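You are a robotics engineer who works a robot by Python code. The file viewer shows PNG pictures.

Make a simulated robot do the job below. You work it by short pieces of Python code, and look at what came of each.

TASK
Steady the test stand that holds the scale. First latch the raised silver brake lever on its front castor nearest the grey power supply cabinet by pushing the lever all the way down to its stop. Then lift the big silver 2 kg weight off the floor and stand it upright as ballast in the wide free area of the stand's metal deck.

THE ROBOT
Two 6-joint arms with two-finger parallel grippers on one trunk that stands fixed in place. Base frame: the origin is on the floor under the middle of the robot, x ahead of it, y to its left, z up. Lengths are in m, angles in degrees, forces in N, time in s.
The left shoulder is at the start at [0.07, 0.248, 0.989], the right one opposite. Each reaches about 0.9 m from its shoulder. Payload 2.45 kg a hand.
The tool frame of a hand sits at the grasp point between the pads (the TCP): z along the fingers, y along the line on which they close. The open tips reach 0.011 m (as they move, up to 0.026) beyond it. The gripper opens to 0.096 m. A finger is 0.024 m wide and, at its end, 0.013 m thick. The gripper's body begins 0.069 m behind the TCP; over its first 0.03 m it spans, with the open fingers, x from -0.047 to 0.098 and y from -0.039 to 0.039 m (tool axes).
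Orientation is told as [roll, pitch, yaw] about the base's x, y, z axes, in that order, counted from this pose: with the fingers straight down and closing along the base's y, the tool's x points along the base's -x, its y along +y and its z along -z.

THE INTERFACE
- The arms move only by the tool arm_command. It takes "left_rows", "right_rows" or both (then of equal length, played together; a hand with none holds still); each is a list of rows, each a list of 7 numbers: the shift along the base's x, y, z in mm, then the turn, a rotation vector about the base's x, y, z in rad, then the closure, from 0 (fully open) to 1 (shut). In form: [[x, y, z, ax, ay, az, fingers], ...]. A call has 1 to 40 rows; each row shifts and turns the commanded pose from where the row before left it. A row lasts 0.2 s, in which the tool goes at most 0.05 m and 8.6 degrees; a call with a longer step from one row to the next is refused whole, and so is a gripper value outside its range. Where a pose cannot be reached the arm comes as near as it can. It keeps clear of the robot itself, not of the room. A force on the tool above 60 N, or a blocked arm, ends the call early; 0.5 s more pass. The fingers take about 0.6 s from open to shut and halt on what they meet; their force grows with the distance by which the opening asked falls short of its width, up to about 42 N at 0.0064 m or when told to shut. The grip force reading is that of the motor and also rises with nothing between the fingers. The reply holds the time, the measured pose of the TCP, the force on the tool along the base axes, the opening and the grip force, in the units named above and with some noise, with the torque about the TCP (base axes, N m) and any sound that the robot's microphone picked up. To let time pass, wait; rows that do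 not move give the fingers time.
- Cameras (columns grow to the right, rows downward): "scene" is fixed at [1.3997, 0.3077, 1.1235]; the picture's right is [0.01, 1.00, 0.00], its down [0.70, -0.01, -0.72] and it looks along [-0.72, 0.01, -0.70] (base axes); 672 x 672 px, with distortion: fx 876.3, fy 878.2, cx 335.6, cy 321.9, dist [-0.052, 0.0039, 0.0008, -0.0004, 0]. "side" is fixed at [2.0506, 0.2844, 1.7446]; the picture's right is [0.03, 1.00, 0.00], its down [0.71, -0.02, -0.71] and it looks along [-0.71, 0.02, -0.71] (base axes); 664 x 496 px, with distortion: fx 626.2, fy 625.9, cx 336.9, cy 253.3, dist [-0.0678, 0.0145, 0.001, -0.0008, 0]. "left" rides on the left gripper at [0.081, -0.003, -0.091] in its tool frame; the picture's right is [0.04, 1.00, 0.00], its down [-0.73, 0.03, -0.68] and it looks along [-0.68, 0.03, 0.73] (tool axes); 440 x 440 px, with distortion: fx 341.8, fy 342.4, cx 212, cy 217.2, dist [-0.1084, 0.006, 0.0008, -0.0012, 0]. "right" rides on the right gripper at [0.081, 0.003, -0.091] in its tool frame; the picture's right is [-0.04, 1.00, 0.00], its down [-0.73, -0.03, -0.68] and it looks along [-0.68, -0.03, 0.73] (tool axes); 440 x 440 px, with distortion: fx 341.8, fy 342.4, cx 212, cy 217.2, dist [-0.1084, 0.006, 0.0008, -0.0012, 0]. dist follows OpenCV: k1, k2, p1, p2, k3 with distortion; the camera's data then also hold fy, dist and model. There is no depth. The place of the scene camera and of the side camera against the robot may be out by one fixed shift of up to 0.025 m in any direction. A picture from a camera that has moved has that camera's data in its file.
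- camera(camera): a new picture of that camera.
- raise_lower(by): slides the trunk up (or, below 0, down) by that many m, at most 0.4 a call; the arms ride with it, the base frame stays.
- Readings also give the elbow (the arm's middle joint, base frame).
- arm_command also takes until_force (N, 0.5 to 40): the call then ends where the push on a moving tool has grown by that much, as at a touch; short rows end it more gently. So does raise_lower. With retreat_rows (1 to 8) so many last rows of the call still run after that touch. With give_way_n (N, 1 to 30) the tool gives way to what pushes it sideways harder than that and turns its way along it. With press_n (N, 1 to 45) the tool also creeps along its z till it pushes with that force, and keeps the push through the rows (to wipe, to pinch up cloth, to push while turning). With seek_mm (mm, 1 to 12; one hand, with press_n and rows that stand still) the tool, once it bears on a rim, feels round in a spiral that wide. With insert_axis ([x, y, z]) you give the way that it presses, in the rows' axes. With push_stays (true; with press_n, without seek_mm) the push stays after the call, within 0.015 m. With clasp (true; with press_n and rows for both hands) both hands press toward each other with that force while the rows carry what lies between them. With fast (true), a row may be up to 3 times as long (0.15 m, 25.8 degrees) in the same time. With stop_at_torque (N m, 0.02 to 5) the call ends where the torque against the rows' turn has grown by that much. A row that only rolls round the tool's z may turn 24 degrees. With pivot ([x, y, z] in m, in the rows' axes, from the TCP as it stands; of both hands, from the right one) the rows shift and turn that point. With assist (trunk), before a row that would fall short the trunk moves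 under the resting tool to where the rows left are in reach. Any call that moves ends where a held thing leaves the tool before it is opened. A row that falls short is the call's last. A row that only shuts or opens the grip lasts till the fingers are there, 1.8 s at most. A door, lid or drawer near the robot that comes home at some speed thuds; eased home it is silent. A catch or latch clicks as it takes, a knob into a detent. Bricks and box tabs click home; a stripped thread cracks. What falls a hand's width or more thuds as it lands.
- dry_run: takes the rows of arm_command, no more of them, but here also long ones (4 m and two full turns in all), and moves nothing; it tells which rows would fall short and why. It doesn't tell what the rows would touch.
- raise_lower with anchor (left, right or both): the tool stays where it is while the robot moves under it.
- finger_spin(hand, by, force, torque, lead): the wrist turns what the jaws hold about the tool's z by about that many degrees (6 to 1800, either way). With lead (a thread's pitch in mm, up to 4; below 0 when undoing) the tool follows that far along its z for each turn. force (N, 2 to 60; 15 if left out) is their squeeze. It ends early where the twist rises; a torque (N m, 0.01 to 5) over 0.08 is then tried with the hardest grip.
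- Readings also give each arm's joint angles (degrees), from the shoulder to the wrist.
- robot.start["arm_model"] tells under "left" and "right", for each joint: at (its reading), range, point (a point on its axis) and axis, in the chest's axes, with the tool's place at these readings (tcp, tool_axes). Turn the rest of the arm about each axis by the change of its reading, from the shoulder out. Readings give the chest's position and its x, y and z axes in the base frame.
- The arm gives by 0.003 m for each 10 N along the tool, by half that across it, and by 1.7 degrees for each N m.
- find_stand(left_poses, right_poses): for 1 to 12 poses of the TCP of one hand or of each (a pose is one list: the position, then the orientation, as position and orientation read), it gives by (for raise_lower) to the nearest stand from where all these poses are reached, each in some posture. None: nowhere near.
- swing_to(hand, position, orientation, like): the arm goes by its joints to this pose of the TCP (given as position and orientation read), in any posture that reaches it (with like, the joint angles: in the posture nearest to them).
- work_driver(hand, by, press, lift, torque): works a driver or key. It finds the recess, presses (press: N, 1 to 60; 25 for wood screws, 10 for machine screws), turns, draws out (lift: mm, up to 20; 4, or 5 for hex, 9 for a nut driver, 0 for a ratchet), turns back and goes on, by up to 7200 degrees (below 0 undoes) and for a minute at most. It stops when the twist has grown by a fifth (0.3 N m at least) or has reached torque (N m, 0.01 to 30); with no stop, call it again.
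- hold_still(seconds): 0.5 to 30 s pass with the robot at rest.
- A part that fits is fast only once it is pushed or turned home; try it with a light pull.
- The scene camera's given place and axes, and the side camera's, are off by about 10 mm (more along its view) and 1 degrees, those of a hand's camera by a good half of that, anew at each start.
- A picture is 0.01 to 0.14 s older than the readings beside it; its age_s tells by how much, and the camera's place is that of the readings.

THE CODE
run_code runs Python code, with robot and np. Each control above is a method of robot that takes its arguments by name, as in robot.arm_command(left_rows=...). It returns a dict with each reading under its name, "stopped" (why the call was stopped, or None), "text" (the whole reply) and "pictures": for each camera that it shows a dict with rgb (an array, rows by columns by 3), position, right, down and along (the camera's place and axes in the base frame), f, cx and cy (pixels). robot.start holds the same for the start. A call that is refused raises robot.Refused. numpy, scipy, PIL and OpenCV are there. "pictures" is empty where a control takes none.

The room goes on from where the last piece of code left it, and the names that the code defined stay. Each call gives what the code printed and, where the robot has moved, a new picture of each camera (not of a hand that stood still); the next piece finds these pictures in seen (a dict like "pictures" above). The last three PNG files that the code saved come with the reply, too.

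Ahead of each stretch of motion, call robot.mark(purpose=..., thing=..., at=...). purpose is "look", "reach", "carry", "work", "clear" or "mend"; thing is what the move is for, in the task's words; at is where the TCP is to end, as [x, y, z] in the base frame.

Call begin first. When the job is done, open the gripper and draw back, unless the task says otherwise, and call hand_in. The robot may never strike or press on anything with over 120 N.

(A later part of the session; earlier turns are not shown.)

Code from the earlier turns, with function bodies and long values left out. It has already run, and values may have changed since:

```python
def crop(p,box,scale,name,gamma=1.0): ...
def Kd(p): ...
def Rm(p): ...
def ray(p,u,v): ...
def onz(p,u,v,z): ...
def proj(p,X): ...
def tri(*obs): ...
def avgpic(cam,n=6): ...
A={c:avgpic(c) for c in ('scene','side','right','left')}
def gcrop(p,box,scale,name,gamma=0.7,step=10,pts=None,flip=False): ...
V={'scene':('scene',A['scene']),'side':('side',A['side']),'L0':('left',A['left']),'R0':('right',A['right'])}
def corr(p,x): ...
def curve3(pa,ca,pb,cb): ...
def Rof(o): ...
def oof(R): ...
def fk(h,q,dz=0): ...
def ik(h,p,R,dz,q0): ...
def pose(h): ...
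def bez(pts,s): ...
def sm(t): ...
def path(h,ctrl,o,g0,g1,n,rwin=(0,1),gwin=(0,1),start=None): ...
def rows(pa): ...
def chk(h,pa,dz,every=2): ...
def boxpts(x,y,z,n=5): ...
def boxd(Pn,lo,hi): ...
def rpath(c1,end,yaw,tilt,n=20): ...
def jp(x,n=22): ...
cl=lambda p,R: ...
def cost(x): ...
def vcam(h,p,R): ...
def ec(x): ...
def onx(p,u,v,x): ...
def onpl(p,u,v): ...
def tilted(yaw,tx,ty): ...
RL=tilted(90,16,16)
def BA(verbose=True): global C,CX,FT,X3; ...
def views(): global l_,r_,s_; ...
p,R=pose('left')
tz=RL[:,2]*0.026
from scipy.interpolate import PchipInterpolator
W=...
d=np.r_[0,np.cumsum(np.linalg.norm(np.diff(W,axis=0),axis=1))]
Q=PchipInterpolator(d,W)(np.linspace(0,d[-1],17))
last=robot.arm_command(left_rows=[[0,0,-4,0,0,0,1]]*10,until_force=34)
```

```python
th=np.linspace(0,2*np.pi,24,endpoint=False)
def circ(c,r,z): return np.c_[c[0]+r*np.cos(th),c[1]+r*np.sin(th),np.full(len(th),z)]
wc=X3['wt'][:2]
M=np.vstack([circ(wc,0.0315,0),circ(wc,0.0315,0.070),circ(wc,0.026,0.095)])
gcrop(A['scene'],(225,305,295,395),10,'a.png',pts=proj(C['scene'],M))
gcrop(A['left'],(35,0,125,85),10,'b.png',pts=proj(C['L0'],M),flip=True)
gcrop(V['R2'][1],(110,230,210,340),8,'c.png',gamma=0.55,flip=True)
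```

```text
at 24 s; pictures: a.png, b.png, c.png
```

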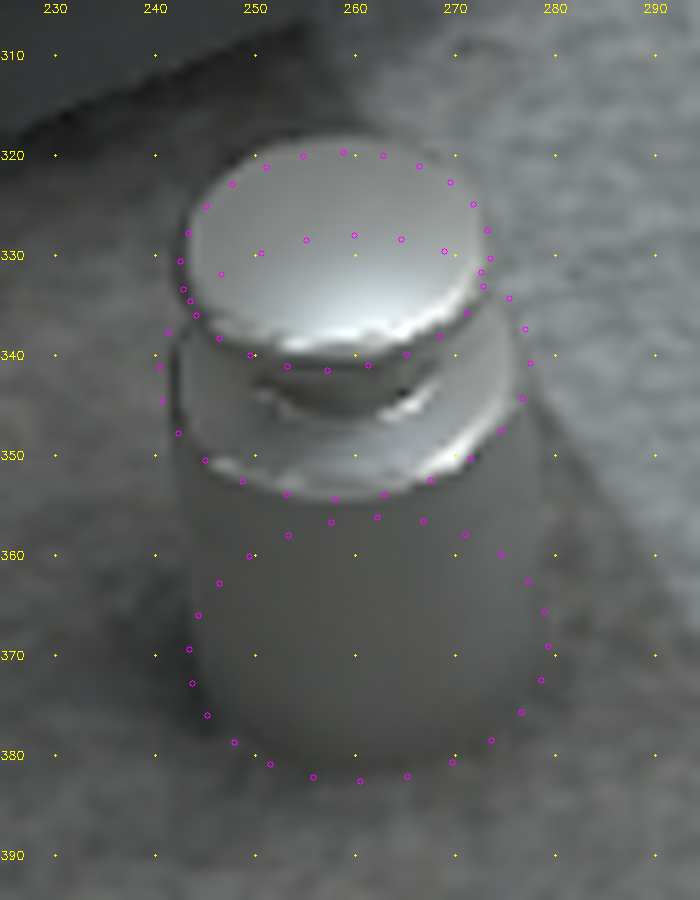

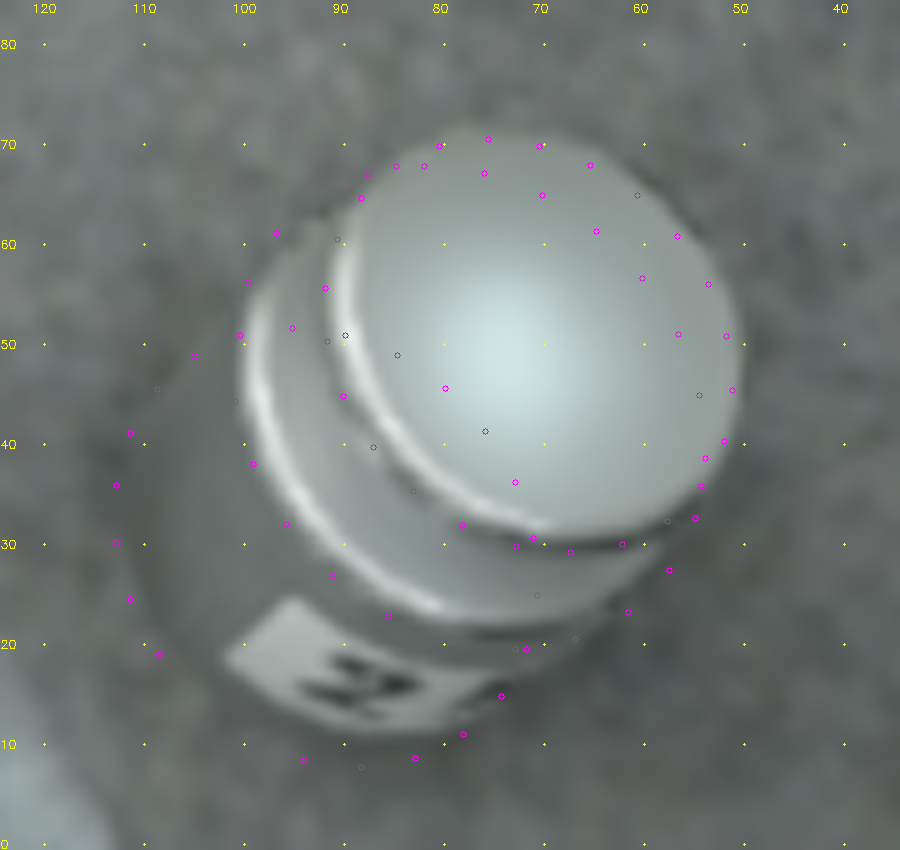

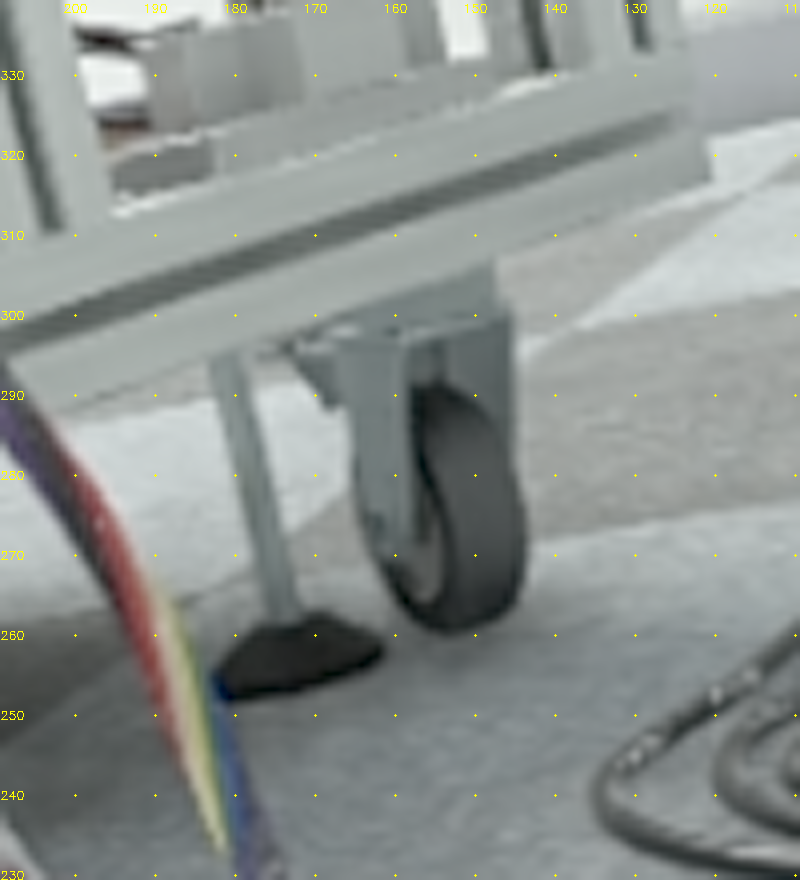

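```python
p,R=pose('left')
pl=path('left',[p+[-0.012,-0.004,0.035],[0.672,0.325,0.195]],None,1,1,6)
robot.mark(purpose='clear',thing='silver brake lever on the front castor',at=[0.672,0.325,0.195])
last=robot.arm_command(left_rows=rows(pl)); print(last['text'])
views()
gcrop(l_,(60,0,320,200),4,'a.png',gamma=0.55,flip=True,step=20)
gcrop(A['scene'],(60,100,330,350),3.8,'c.png',gamma=0.6,step=20)
RW=Rof([0,-25,-52]); gw=np.array([0.3355,0.200,0.062]); pre=gw-RW[:,2]*0.085
pl=path('left',[[0.62,0.30,0.27],pre-RW[:,2]*0.07+[0.05,-0.02,0],pre],oof(RW),1,0,27,rwin=(0.03,0.97),gwin=(0.35,0.7)); q=chk('left',pl,-0.39,2)
print(robot.dry_run(left_rows=rows(pl)+[[*(RW[:,2]*85),0,0,0,0]])['text'])
```

```text
max step 21.2 0.0
clock: 26.0
left_position: [0.6697, 0.3246, 0.1929]
left_orientation: [-16.8, -15.0, 94.3]
left_ft_force: [-0.4, -0.8, 1.0]
left_wrist_torque: [0.02, -0.01, -0.01]
left_finger_gap: 0.0
left_grip_force: 34.2
left_joint angles: [102.5, 2.4, 0.0, 75.4, 122.0, 18.3, -36.0]
left_elbow: [0.4421, 0.2628, 0.6498]
right_position: [0.4852, -0.0598, 0.1494]
right_orientation: [15.6, -29.0, 47.6]
right_ft_force: [0.3, 1.3, -0.8]
right_wrist_torque: [0.02, 0.0, 0.04]
right_finger_gap: 0.096
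right_grip_force: 0.0
right_joint angles: [100.7, -13.6, 0.0, 101.9, 116.5, -35.5, -155.0]
right_elbow: [0.4352, -0.1581, 0.639]
left joints allow a turn about the tool's z of: [130.0, -210.0]
trunk travel left (down, up): [-0.084, 0.756]
chest position: [0.0028, 0.0013, 0.5986]
chest axes: [[1.0, 0.0, -0.0046], [0.0, 1.0, -0.0006], [0.0046, 0.0006, 1.0]]
0 [0.67  0.325 0.193] [102.   3.   0.  74. 124.  19. -38.] 0.0 el [0.443 0.264 0.646] wr [0.614 0.269 0.384]
2 [0.667 0.323 0.196] [103.   2.   0.  76. 121.  18. -36.] 0.0 el [0.442 0.264 0.651] wr [0.611 0.268 0.387]
4 [0.659 0.32  0.205] [105.   2.   0.  81. 110.  16. -30.] 0.0 el [0.44  0.264 0.666] wr [0.596 0.267 0.395]
6 [0.641 0.313 0.215] [108.   3.   0.  88.  84.  13. -12.] 0.0 el [0.436 0.264 0.686] wr [0.57  0.266 0.404]
8 [0.612 0.304 0.224] [111.   3.   0.  98.  44.  15.  16.] 0.0 el [0.43  0.267 0.706] wr [0.531 0.266 0.41 ]
10 [0.573 0.292 0.227] [113.   4.   0. 109.  17.  23.  28.] 0.0 el [0.426 0.273 0.719] wr [0.482 0.268 0.411]
12 [0.524 0.279 0.225] [114.   6.   0. 119.   3.  33.  25.] 0.0 el [0.425 0.284 0.72 ] wr [0.427 0.272 0.407]
14 [0.472 0.265 0.216] [111.   8.   0. 127.  -6.  44.  13.] 0.0 el [0.427 0.3   0.705] wr [0.374 0.277 0.398]
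16 [0.422 0.252 0.203] [107.  11.   0. 133. -13.  52.  -2.] 0.0 el [0.431 0.318 0.677] wr [0.328 0.283 0.384]
18 [0.379 0.242 0.187] [102.  13.   0. 135. -19.  56. -17.] 0.0 el [0.433 0.334 0.645] wr [0.294 0.288 0.369]
20 [0.347 0.235 0.17 ] [ 98.  15.   0. 136. -23.  58. -30.] 0.0 el [0.433 0.344 0.618] wr [0.273 0.292 0.354]
22 [0.328 0.231 0.156] [ 95.  16.   0. 135. -26.  57. -40.] 0.0 el [0.433 0.348 0.599] wr [0.263 0.295 0.342]
24 [0.317 0.229 0.146] [ 93.  16.   0. 134. -27.  55. -46.] 0.0 el [0.432 0.349 0.588] wr [0.261 0.297 0.332]
26 [0.314 0.228 0.14 ] [ 92.  16.   0. 133. -28.  54. -48.] 0.0 el [0.432 0.348 0.583] wr [0.26  0.297 0.327]
27 [0.313 0.228 0.139] [ 92.  16.   0. 133. -28.  54. -48.] 0.0 el [0.432 0.348 0.582] wr [0.26  0.297 0.326]
max step 27.6 8.3
every row is in reach
at 26 s; pictures: scene, left, side, b.png, a.png, c.png
```

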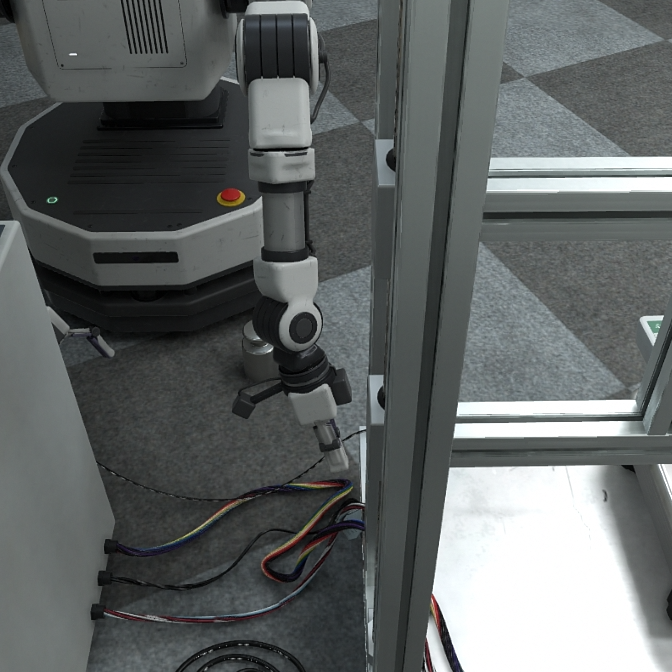

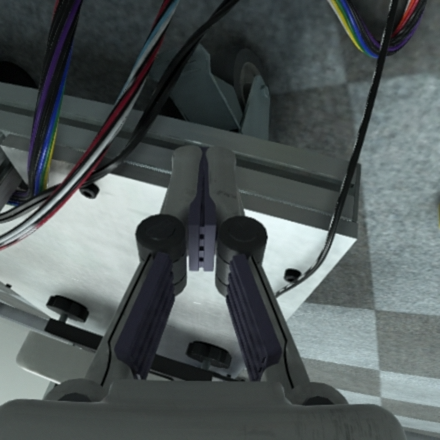

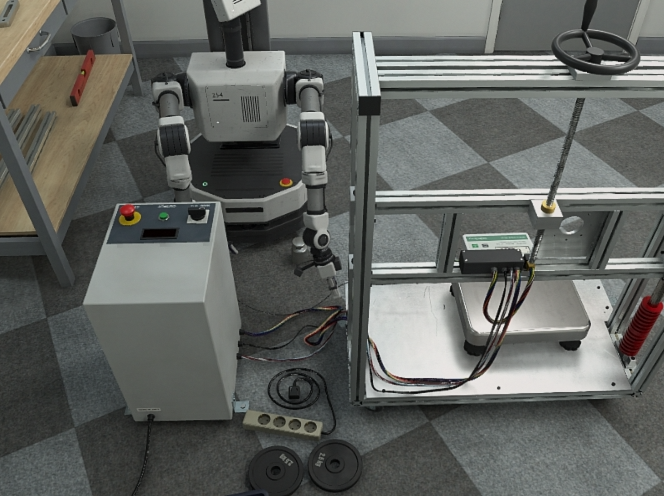

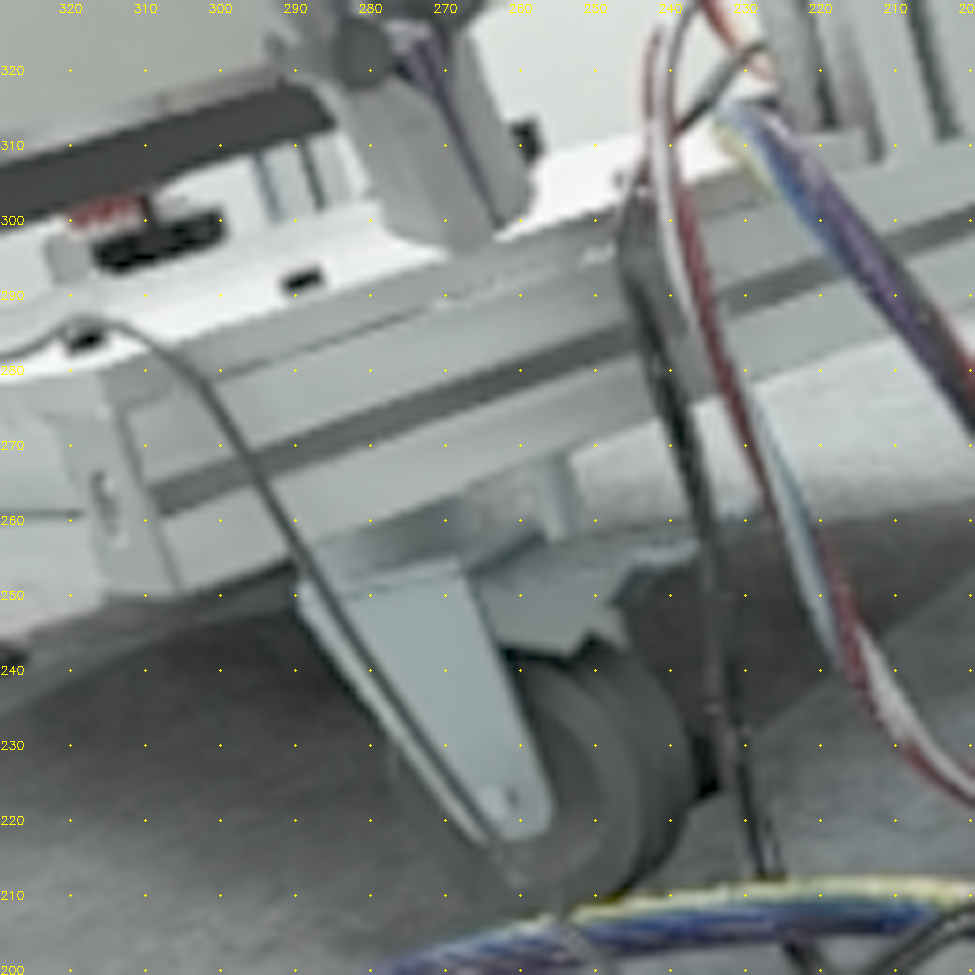

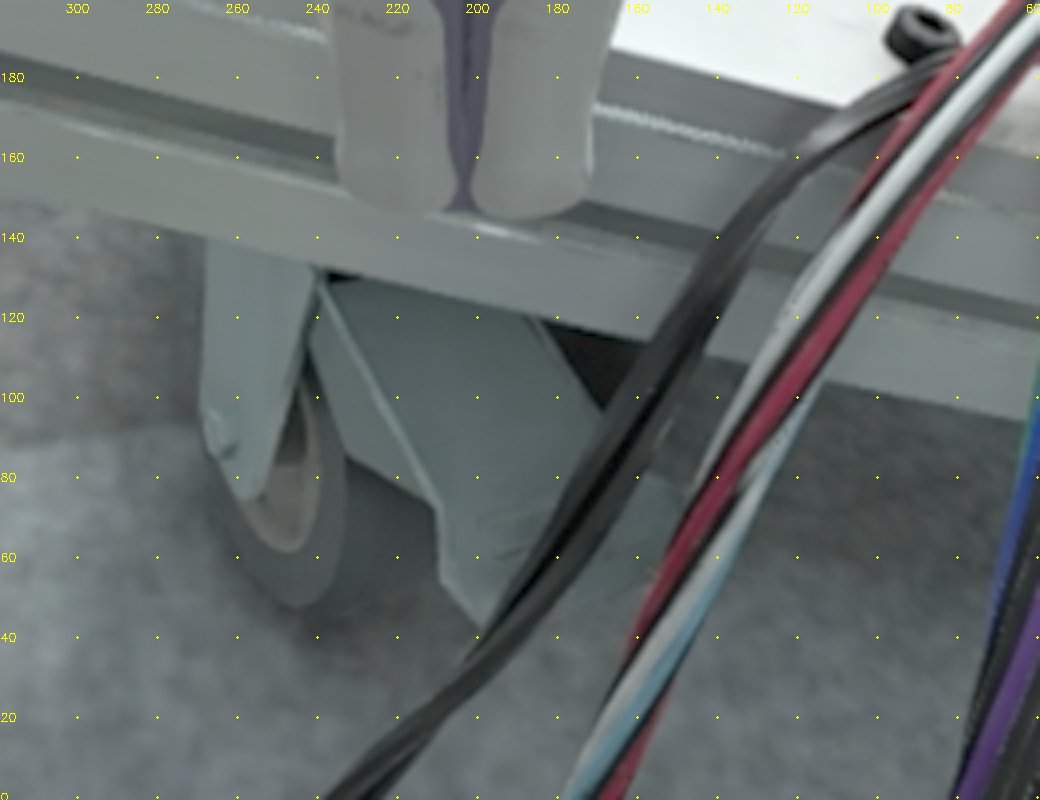

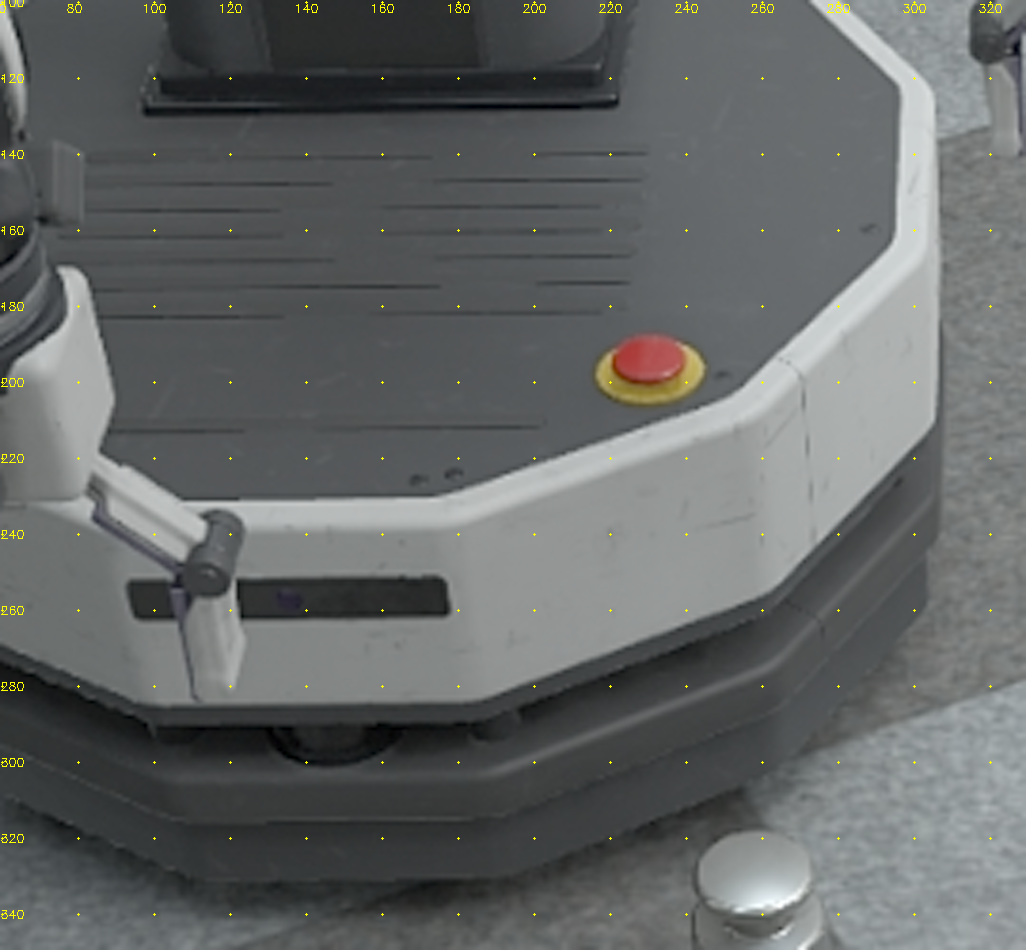

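```python
robot.mark(purpose='reach',thing='big silver 2 kg weight',at=pre.tolist())
last=robot.arm_command(left_rows=rows(pl)); print(last['text'])
V['L3']=('left',avgpic('left',8)); c3=corr(V['L3'][1],CX['left'])
M=np.vstack([circ(gw,0.030,0),circ(gw,0.030,0.072),circ(gw,0.026,0.097)])
gcrop(V['L3'][1],(0,0,440,320),2.5,'a.png',pts=proj(c3,M),flip=True,step=20)
gcrop(avgpic('scene'),(190,220,370,400),5.5,'b.png',step=20)
```

```text
max step 27.6 8.3
clock: 32.4
left_position: [0.315, 0.2272, 0.1373]
left_orientation: [0.2, -25.0, -51.7]
left_ft_force: [0.7, 0.2, -0.5]
left_wrist_torque: [0.01, 0.05, 0.0]
left_finger_gap: 0.0964
left_grip_force: 0.1
left_joint angles: [92.2, 14.8, 0.0, 133.3, -27.4, 55.3, -48.0]
left_elbow: [0.4321, 0.3433, 0.5806]
right_position: [0.4852, -0.0598, 0.1493]
right_orientation: [15.5, -29.0, 47.6]
right_ft_force: [0.8, 0.0, -0.5]
right_wrist_torque: [-0.01, -0.02, -0.03]
right_finger_gap: 0.096
right_grip_force: 0.0
right_joint angles: [100.6, -13.5, 0.0, 101.8, 116.4, -35.5, -154.9]
right_elbow: [0.4361, -0.1597, 0.6332]
left joints allow a turn about the tool's z of: [120.0, -60.0]
trunk travel left (down, up): [-0.084, 0.756]
chest position: [0.0023, 0.0014, 0.5986]
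chest axes: [[1.0, 0.0, -0.0038], [0.0, 1.0, -0.0008], [0.0038, 0.0008, 1.0]]
at 32 s; pictures: scene, left, side, a.png, b.png
```

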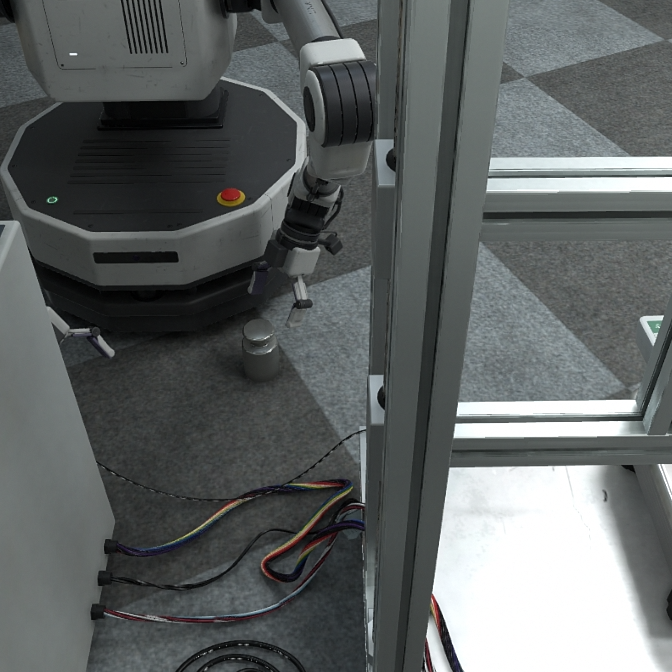

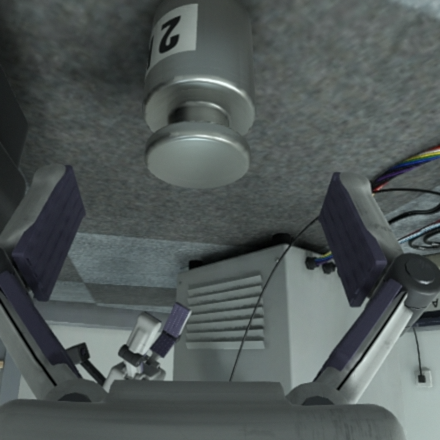

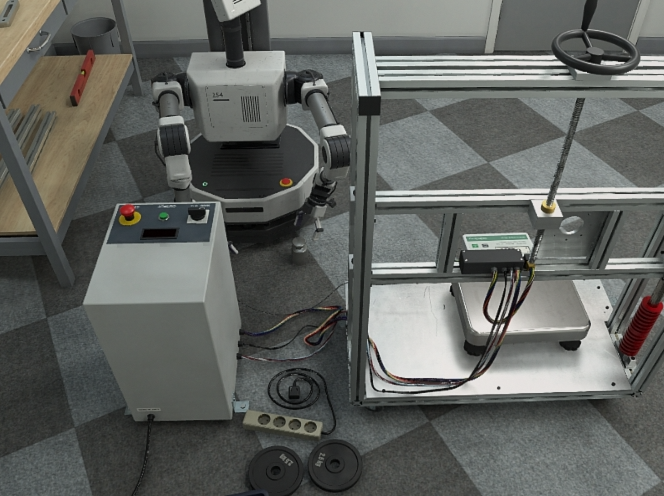

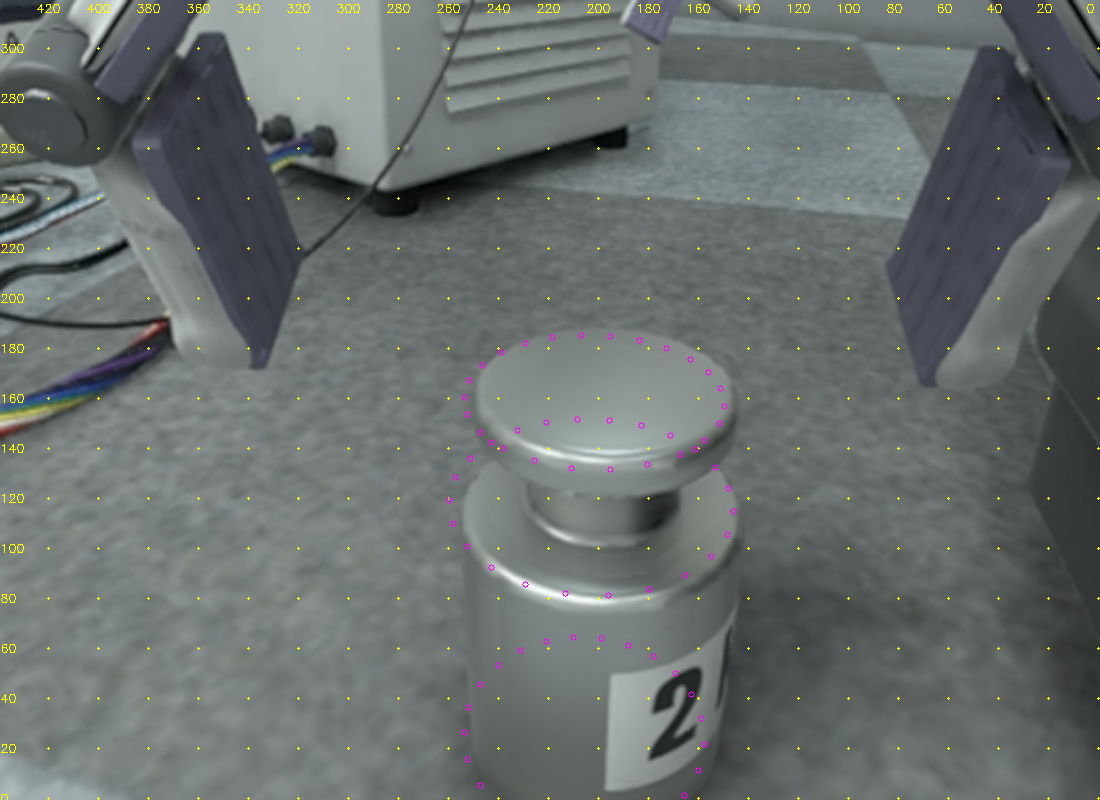

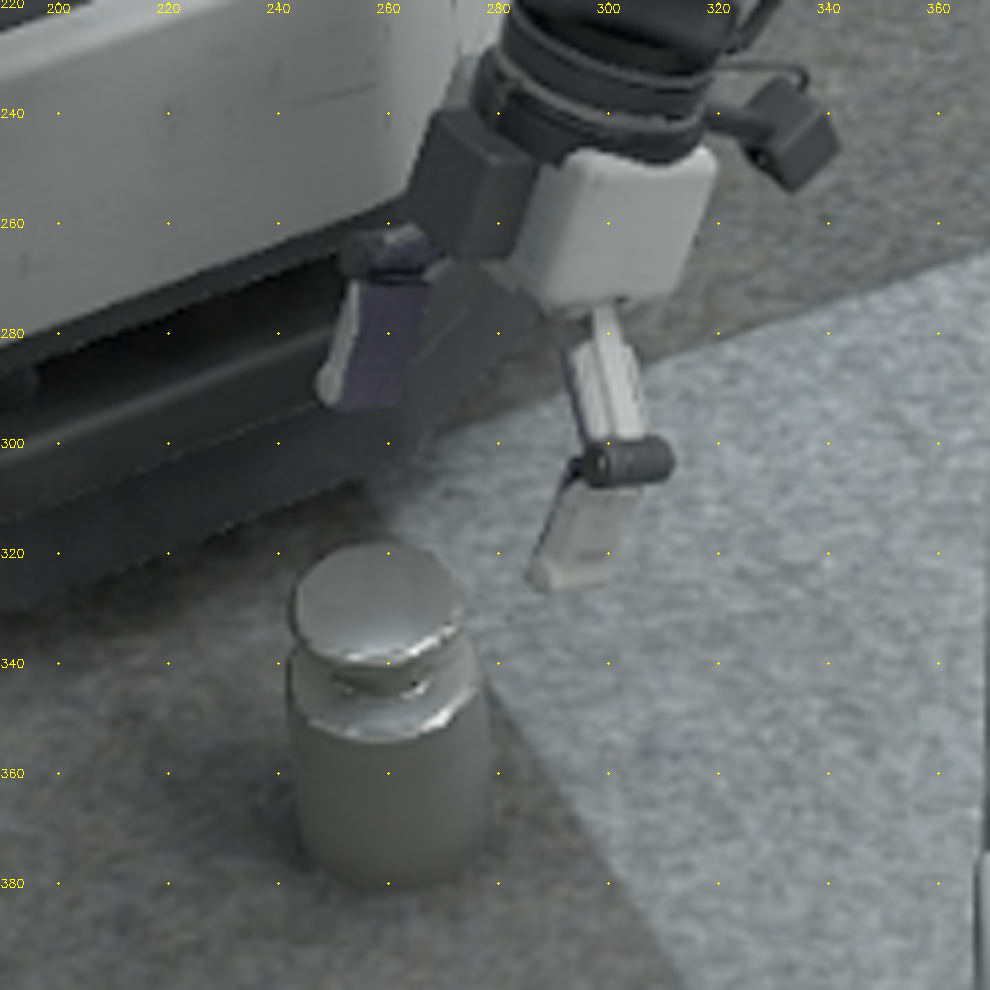

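```python
gw=np.array([0.334,0.1988,0.060])
pl=path('left',[gw],None,0,0,7)
robot.mark(purpose='reach',thing='big silver 2 kg weight',at=gw.tolist())
last=robot.arm_command(left_rows=rows(pl)+[[0,0,0,0,0,0,1]]); print(last['text'])
gcrop(avgpic('left',4),(0,0,440,440),2.2,'a.png',flip=True,step=40)
gcrop(avgpic('scene',4),(190,220,370,400),5.5,'b.png',step=20)
p,R=pose('left'); zg=p[2]
goal=np.array([0.735,0.555,zg+0.165+0.02])
pl=path('left',[p+[0.0,0.0,0.15],[0.42,0.29,0.33],goal+[-0.02,-0.01,0.07],goal],[0,-25,20],1,1,34,rwin=(0.2,0.92)); q=chk('left',pl,-0.39,2)
print(robot.dry_run(left_rows=rows(pl)+[[0,0,-30,0,0,0,1]])['text'])
```

```text
max step 18.0 0.0
clock: 35.3
left_position: [0.3337, 0.1986, 0.0615]
left_orientation: [-0.1, -24.8, -51.6]
left_ft_force: [-2.8, 4.1, 2.7]
left_wrist_torque: [0.12, 0.28, 0.04]
left_finger_gap: 0.0611
left_grip_force: 41.2
left_joint angles: [82.5, 4.4, 0.0, 118.7, -26.3, 54.0, -36.9]
left_elbow: [0.4386, 0.2752, 0.5214]
right_position: [0.4852, -0.0597, 0.1492]
right_orientation: [15.6, -29.0, 47.6]
right_ft_force: [-0.5, 0.3, -0.4]
right_wrist_torque: [0.01, -0.02, 0.0]
right_finger_gap: 0.096
right_grip_force: 0.1
right_joint angles: [100.6, -13.5, 0.0, 101.8, 116.4, -35.5, -154.9]
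right_elbow: [0.4361, -0.1597, 0.6332]
left joints allow a turn about the tool's z of: [130.0, -50.0]
trunk travel left (down, up): [-0.084, 0.756]
chest position: [0.0022, 0.0013, 0.5986]
chest axes: [[1.0, 0.0002, -0.0038], [-0.0002, 1.0, -0.0005], [0.0038, 0.0005, 1.0]]
0 [0.334 0.199 0.061] [ 83.   4.   0. 118. -26.  53. -37.] 0.0 el [0.437 0.276 0.519] wr [0.28  0.267 0.249]
2 [0.334 0.199 0.067] [ 83.   4.   0. 119. -26.  54. -37.] 0.0 el [0.438 0.277 0.525] wr [0.28  0.267 0.255]
4 [0.334 0.199 0.084] [ 86.   5.   0. 122. -26.  54. -38.] 0.0 el [0.44 0.28 0.54] wr [0.281 0.268 0.272]
6 [0.337 0.202 0.109] [ 90.   6.   0. 126. -26.  53. -39.] 0.0 el [0.443 0.288 0.566] wr [0.284 0.271 0.297]
8 [0.345 0.21  0.141] [ 95.   9.   0. 130. -27.  51. -40.] 0.0 el [0.442 0.305 0.601] wr [0.291 0.278 0.328]
10 [0.36  0.224 0.175] [102.  13.   0. 133. -26.  47. -41.] 0.0 el [0.434 0.332 0.643] wr [0.302 0.289 0.363]
12 [0.383 0.247 0.209] [110.  19.   0. 135. -24.  41. -42.] 0.0 el [0.414 0.372 0.688] wr [0.32  0.307 0.397]
14 [0.418 0.279 0.24 ] [118.  27.   0. 133. -19.  31. -44.] 0.0 el [0.382 0.415 0.727] wr [0.348 0.331 0.428]
16 [0.462 0.319 0.265] [124.  32.   0. 127. -10.  21. -49.] 0.0 el [0.349 0.448 0.751] wr [0.386 0.361 0.453]
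18 [0.513 0.365 0.283] [127.  35.   0. 118.   4.  12. -56.] 0.0 el [0.333 0.463 0.759] wr [0.431 0.396 0.47 ]
20 [0.567 0.413 0.292] [126.  35.   0. 106.  36.   4. -81.] 0.0 el [0.337 0.462 0.755] wr [0.481 0.431 0.479]
22 [0.619 0.458 0.293] [ 122.   33.    0.   93.  136.    4. -172.] 0.013 el [0.354 0.451 0.738] wr [0.53  0.461 0.48 ]
24 [0.663 0.497 0.288] [ 116.   30.    0.   80.  146.    8. -172.] 0.063 el [0.375 0.435 0.713] wr [0.572 0.477 0.473]
26 [0.697 0.525 0.278] [ 109.   28.    0.   68.  155.   14. -172.] 0.088 el [0.393 0.422 0.68 ] wr [0.608 0.489 0.462]
28 [0.718 0.543 0.267] [ 103.   26.    0.   57.  162.   19. -172.] 0.092 el [0.405 0.412 0.647] wr [0.633 0.499 0.451]
30 [0.73  0.551 0.257] [  99.   25.    0.   50.  164.   21. -172.] 0.095 el [0.41  0.407 0.623] wr [0.645 0.503 0.44 ]
32 [0.734 0.554 0.249] [  97.   25.    0.   47.  164.   22. -171.] 0.107 el [0.412 0.404 0.611] wr [0.649 0.502 0.432]
34 [0.735 0.555 0.246] [  97.   25.    0.   47.  164.   22. -170.] 0.112 el [0.412 0.404 0.608] wr [0.65  0.502 0.429]
max step 36.6 4.4
left hand would fall short: row 23, 24, 26, 31, 35 (row 23: joint 6 at its end (1 is at the shoulder); short by 0.023 m and 2.0 degrees; another posture of the arm reaches the last pose; with assist the robot looks for a place from which the rows are in reach)
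at 35 s; pictures: scene, left, side, a.png, b.png
```

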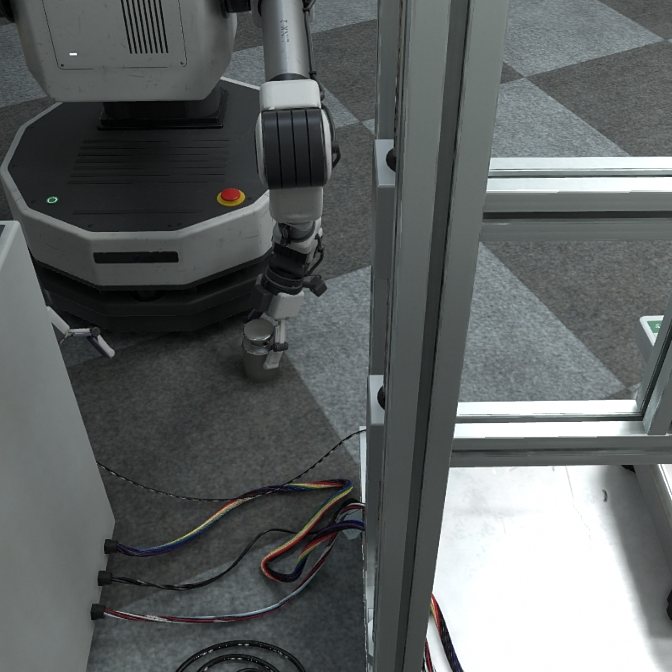

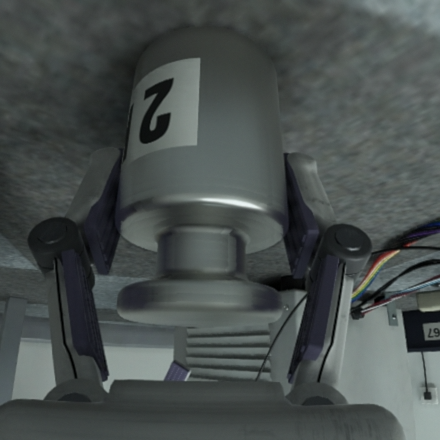

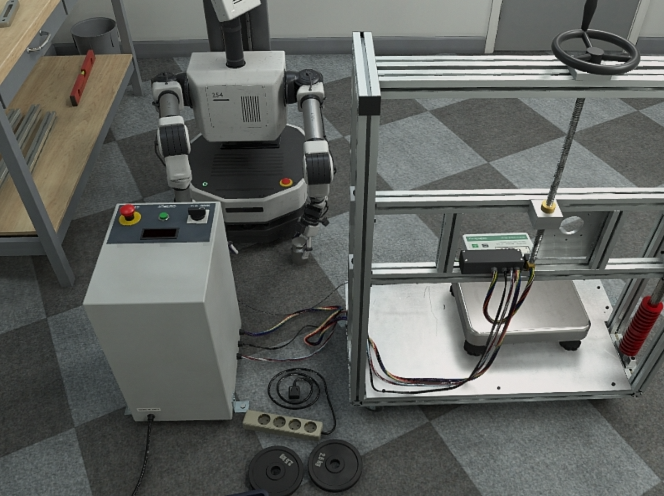

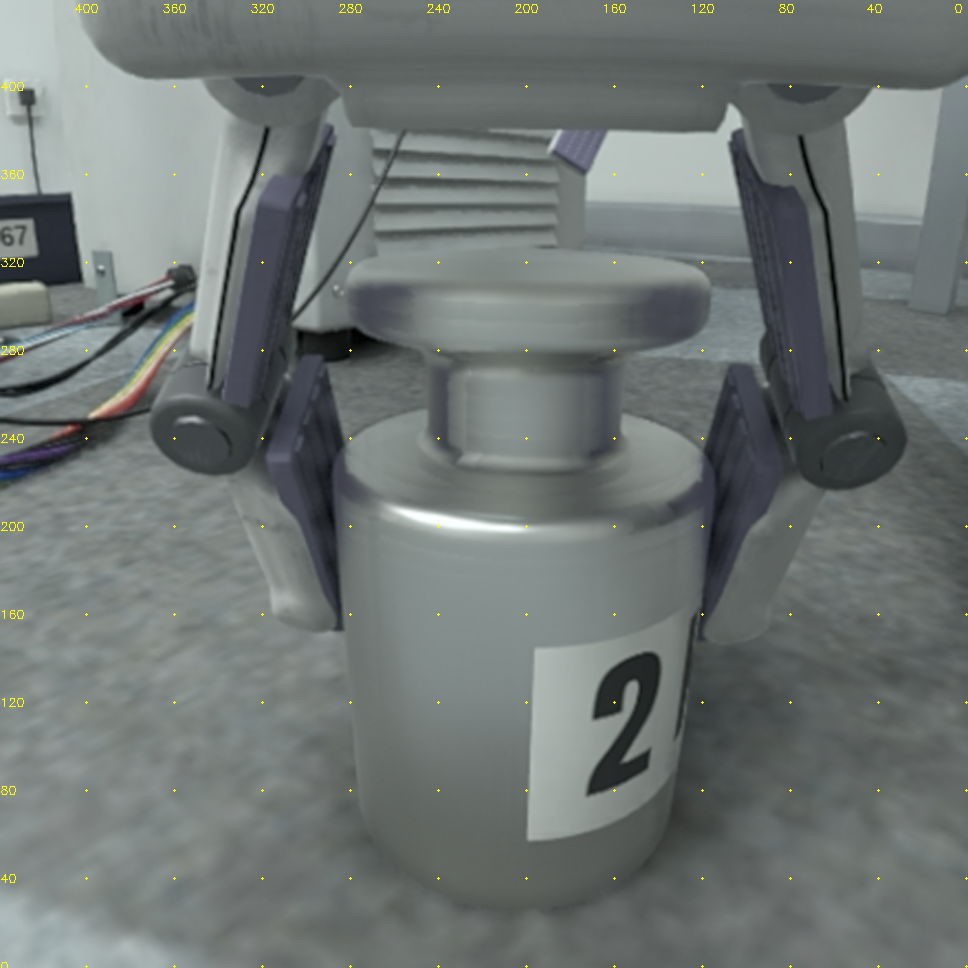

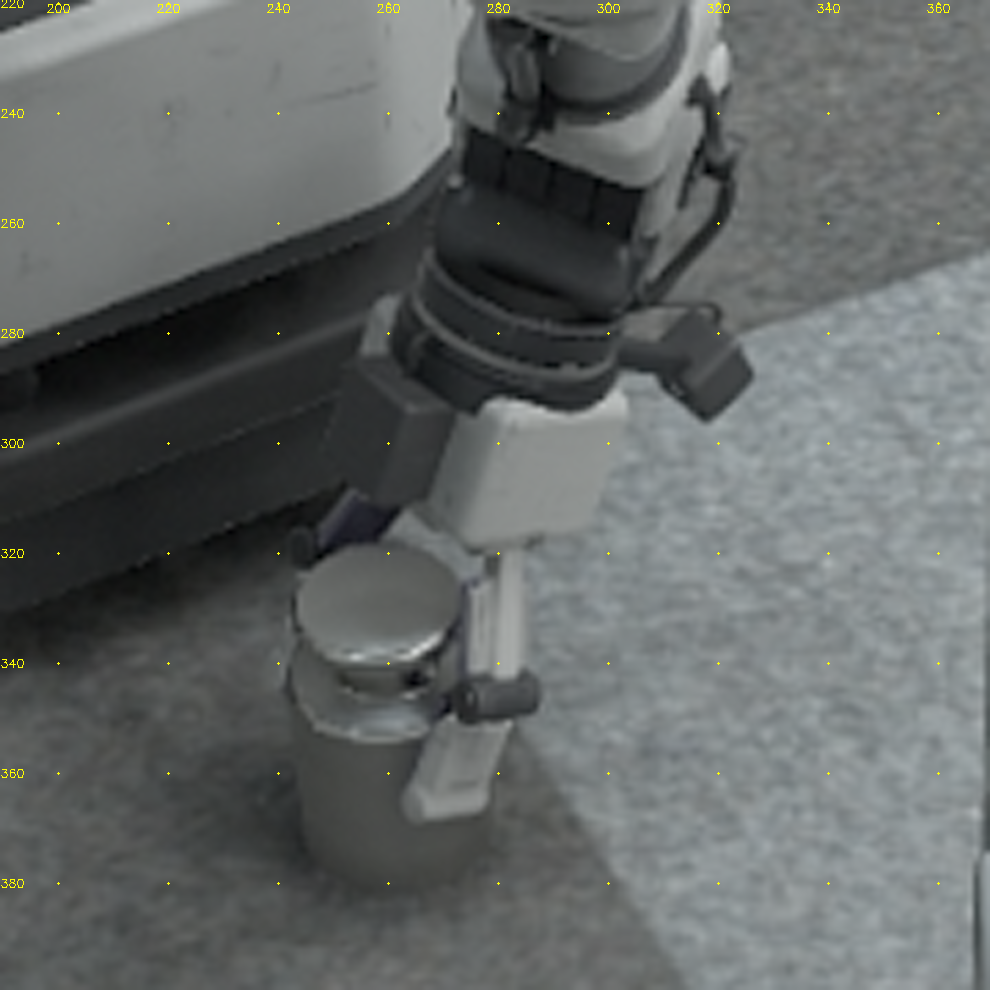

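```python
for goal,yaw in ((np.array([0.725,0.548,zg+0.185]),-10),):
    pl=path('left',[p+[0.0,0.0,0.15],[0.42,0.29,0.33],goal+[-0.02,-0.01,0.07],goal],[0,-25,yaw],1,1,34,rwin=(0.2,1.0)); q=chk('left',pl,-0.39,2)
    print(ik('left',goal-[0,0,0.03],pl[-1][1],-0.39,q))
    print(robot.dry_run(left_rows=rows(pl)+[[0,0,-30,0,0,0,1]])['text'])
M=np.vstack([circ(goal,0.030,0.165)])
gcrop(A['side'],(330,240,600,420),3.5,'a.png',pts=proj(C['side'],M),step=40,gamma=1.2)
gcrop(V['R1'][1],(130,40,330,240),4,'b.png',pts=proj(C['R1'],M),flip=True,step=40,gamma=1.2)
```

```text
0 [0.334 0.199 0.061] [ 83.   4.   0. 118. -26.  53. -37.] 0.0 el [0.437 0.276 0.519] wr [0.28  0.267 0.249]
2 [0.334 0.199 0.067] [ 83.   4.   0. 119. -26.  54. -37.] 0.0 el [0.438 0.277 0.525] wr [0.28  0.267 0.255]
4 [0.334 0.199 0.084] [ 86.   5.   0. 122. -26.  54. -38.] 0.0 el [0.44 0.28 0.54] wr [0.281 0.268 0.272]
6 [0.337 0.202 0.109] [ 90.   6.   0. 126. -26.  53. -39.] 0.0 el [0.443 0.288 0.566] wr [0.284 0.271 0.297]
8 [0.345 0.21  0.141] [ 95.   9.   0. 130. -27.  51. -40.] 0.0 el [0.442 0.305 0.601] wr [0.291 0.278 0.328]
10 [0.359 0.224 0.175] [102.  14.   0. 133. -27.  46. -42.] 0.0 el [0.433 0.335 0.644] wr [0.304 0.291 0.363]
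12 [0.383 0.246 0.209] [110.  20.   0. 134. -27.  38. -44.] 0.0 el [0.411 0.378 0.69 ] wr [0.324 0.311 0.397]
14 [0.416 0.278 0.24 ] [118.  28.   0. 131. -24.  27. -48.] 0.0 el [0.376 0.425 0.728] wr [0.354 0.339 0.428]
16 [0.459 0.317 0.265] [125.  35.   0. 125. -19.  14. -52.] 0.0 el [0.341 0.461 0.749] wr [0.393 0.374 0.453]
18 [0.509 0.363 0.283] [127.  38.   0. 115. -27.   3. -43.] 0.0 el [0.324 0.477 0.754] wr [0.439 0.414 0.47 ]
20 [0.561 0.41  0.292] [126.  38.   0. 102.  13.  -7. -79.] 0.0 el [0.328 0.477 0.747] wr [0.488 0.455 0.479]
22 [0.612 0.454 0.293] [121.  36.   0.  88.  15. -16. -75.] 0.0 el [0.345 0.469 0.728] wr [0.534 0.494 0.48 ]
24 [0.655 0.491 0.288] [114.  34.   0.  73.  18. -24. -72.] 0.0 el [0.366 0.458 0.698] wr [0.574 0.525 0.475]
26 [0.687 0.519 0.278] [107.  32.   0.  60.  20. -30. -67.] 0.0 el [0.382 0.448 0.662] wr [0.605 0.547 0.466]
28 [0.709 0.536 0.267] [101.  31.   0.  48.  22. -35. -63.] 0.0 el [0.392 0.441 0.627] wr [0.624 0.559 0.454]
30 [0.72  0.544 0.257] [ 96.  30.   0.  41.  23. -38. -59.] 0.0 el [0.396 0.435 0.601] wr [0.634 0.563 0.444]
32 [0.724 0.547 0.249] [ 93.  30.   0.  38.  23. -38. -57.] 0.0 el [0.397 0.433 0.587] wr [0.638 0.564 0.436]
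34 [0.725 0.548 0.246] [ 93.  29.   0.  37.  23. -38. -56.] 0.0 el [0.398 0.432 0.583] wr [0.639 0.563 0.434]
(array([ 86.485,  28.567,   0.   ,  29.956,  26.828, -39.907, -56.395]), np.float64(4.3224321998669184e-13))
max step 35.7 2.3
left hand would fall short: row 19, 20, 21, 22, 23 (row 19: the arm can't take that pose from this posture; short by 0.02 m and 1.0 degrees; another posture of the arm reaches the last pose; with assist the robot looks for a place from which the rows are in reach)
at 35 s; pictures: scene, side, a.png, b.png
```

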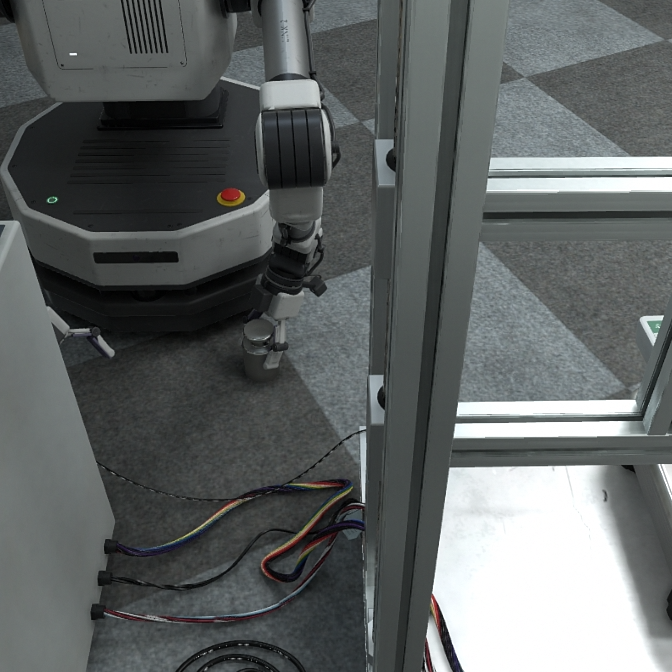

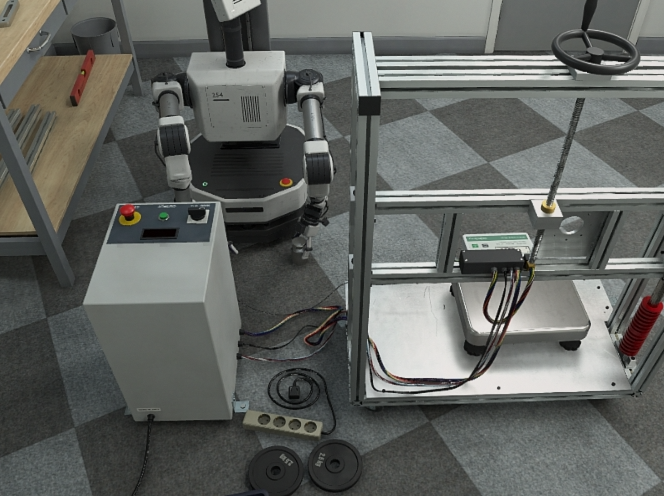

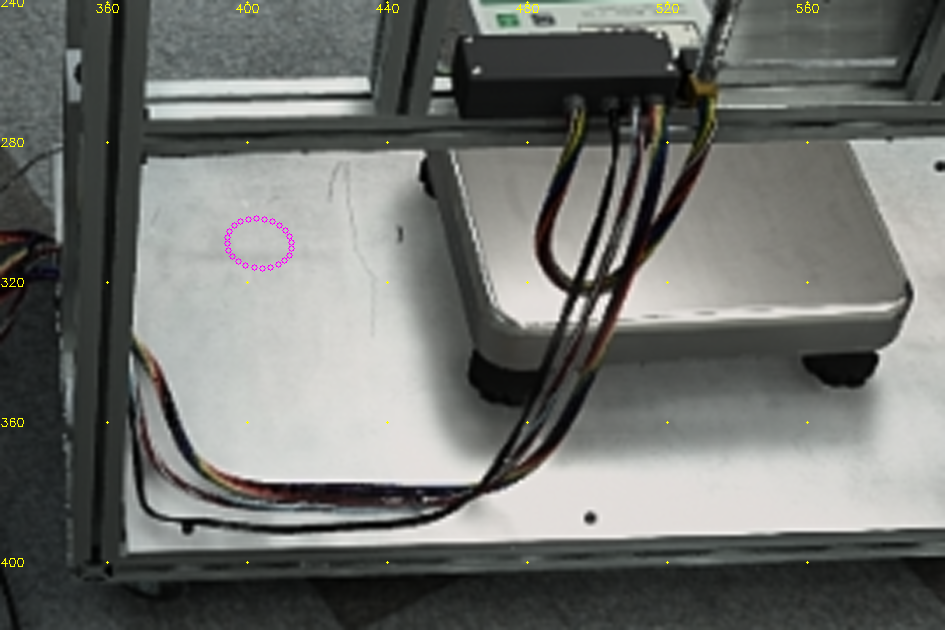

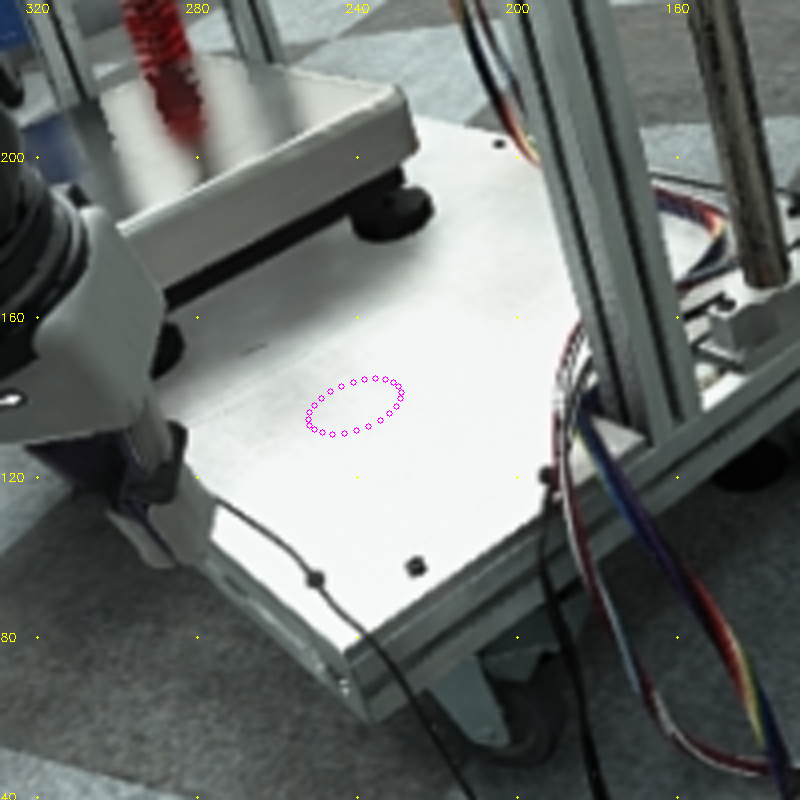

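```python
goal=np.array([0.728,0.555,zg+0.187])
pl=path('left',[p+[0.0,0.0,0.15],[0.42,0.29,0.33],goal+[-0.02,-0.01,0.07],goal],[0,-25,52],1,1,38,rwin=(0.17,0.80)); q=chk('left',pl,-0.39,2)
print(ik('left',goal-[0,0,0.03],pl[-1][1],-0.39,q))
print('cam r',[round(float(np.linalg.norm((a+Rr@[0.085,0,-0.095])[:2])),3) for a,Rr,g in pl[:20]])
print(robot.dry_run(left_rows=rows(pl)+[[0,0,-30,0,0,0,1]])['text'])
```

```text
0 [0.334 0.199 0.061] [ 83.   4.   0. 118. -26.  53. -37.] 0.0 el [0.437 0.276 0.519] wr [0.28  0.267 0.249]
2 [0.334 0.199 0.066] [ 83.   4.   0. 119. -26.  53. -37.] 0.0 el [0.438 0.277 0.524] wr [0.28  0.267 0.254]
4 [0.334 0.199 0.08 ] [ 85.   5.   0. 122. -26.  54. -37.] 0.0 el [0.44  0.279 0.536] wr [0.281 0.267 0.267]
6 [0.336 0.201 0.101] [ 88.   6.   0. 125. -26.  54. -38.] 0.0 el [0.442 0.284 0.557] wr [0.283 0.269 0.288]
8 [0.341 0.206 0.127] [ 93.   7.   0. 129. -26.  53. -39.] 0.0 el [0.443 0.295 0.584] wr [0.286 0.273 0.315]
10 [0.351 0.216 0.157] [ 98.   9.   0. 133. -24.  52. -37.] 0.0 el [0.441 0.308 0.617] wr [0.29  0.278 0.344]
12 [0.367 0.232 0.188] [104.  12.   0. 136. -21.  51. -34.] 0.0 el [0.433 0.328 0.654] wr [0.298 0.285 0.376]
14 [0.391 0.254 0.218] [110.  16.   0. 137. -15.  47. -31.] 0.0 el [0.419 0.352 0.694] wr [0.314 0.294 0.406]
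16 [0.423 0.285 0.245] [117.  20.   0. 136.  -8.  41. -29.] 0.0 el [0.397 0.377 0.732] wr [0.339 0.308 0.432]
18 [0.462 0.322 0.267] [123.  24.   0. 131.   4.  33. -29.] 0.0 el [0.376 0.397 0.759] wr [0.375 0.325 0.454]
20 [0.507 0.363 0.283] [126.  25.   0. 123.  20.  26. -34.] 0.0 el [0.363 0.408 0.771] wr [0.422 0.347 0.47 ]
22 [0.555 0.406 0.292] [125.  26.   0. 112.  44.  20. -47.] 0.0 el [0.364 0.409 0.769] wr [0.474 0.372 0.479]
24 [0.601 0.447 0.295] [122.  25.   0.  99.  76.  17. -70.] 0.0 el [0.374 0.405 0.754] wr [0.528 0.399 0.482]
26 [0.642 0.484 0.292] [117.  24.   0.  85. 107.  19. -93.] 0.0 el [0.389 0.4   0.727] wr [0.578 0.424 0.479]
28 [0.676 0.513 0.285] [ 111.   23.    0.   70.  129.   24. -109.] 0.0 el [0.403 0.395 0.693] wr [0.619 0.447 0.472]
30 [0.701 0.534 0.276] [ 105.   23.    0.   58.  141.   29. -120.] 0.0 el [0.413 0.391 0.657] wr [0.647 0.465 0.463]
32 [0.716 0.546 0.266] [ 100.   22.    0.   48.  149.   32. -127.] 0.0 el [0.417 0.39  0.626] wr [0.662 0.477 0.453]
34 [0.724 0.552 0.257] [  96.   22.    0.   42.  154.   34. -131.] 0.0 el [0.419 0.389 0.604] wr [0.67  0.484 0.444]
36 [0.727 0.555 0.251] [  94.   22.    0.   39.  156.   35. -133.] 0.0 el [0.419 0.388 0.591] wr [0.673 0.486 0.438]
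38 [0.728 0.555 0.248] [  93.   22.    0.   38.  157.   36. -133.] 0.0 el [0.419 0.387 0.587] wr [0.674 0.486 0.436]
(array([  87.546,   21.304,    0.   ,   31.431,  160.016,   36.199, -134.995]), np.float64(6.1412392408764494e-15))
cam r [0.391, 0.391, 0.391, 0.391, 0.391, 0.392, 0.394, 0.397, 0.399, 0.4, 0.402, 0.405, 0.409, 0.414, 0.421, 0.43, 0.442, 0.457, 0.475, 0.496]
max step 32.4 6.5
every row is in reach
at 35 s; pictures: scene, side
```

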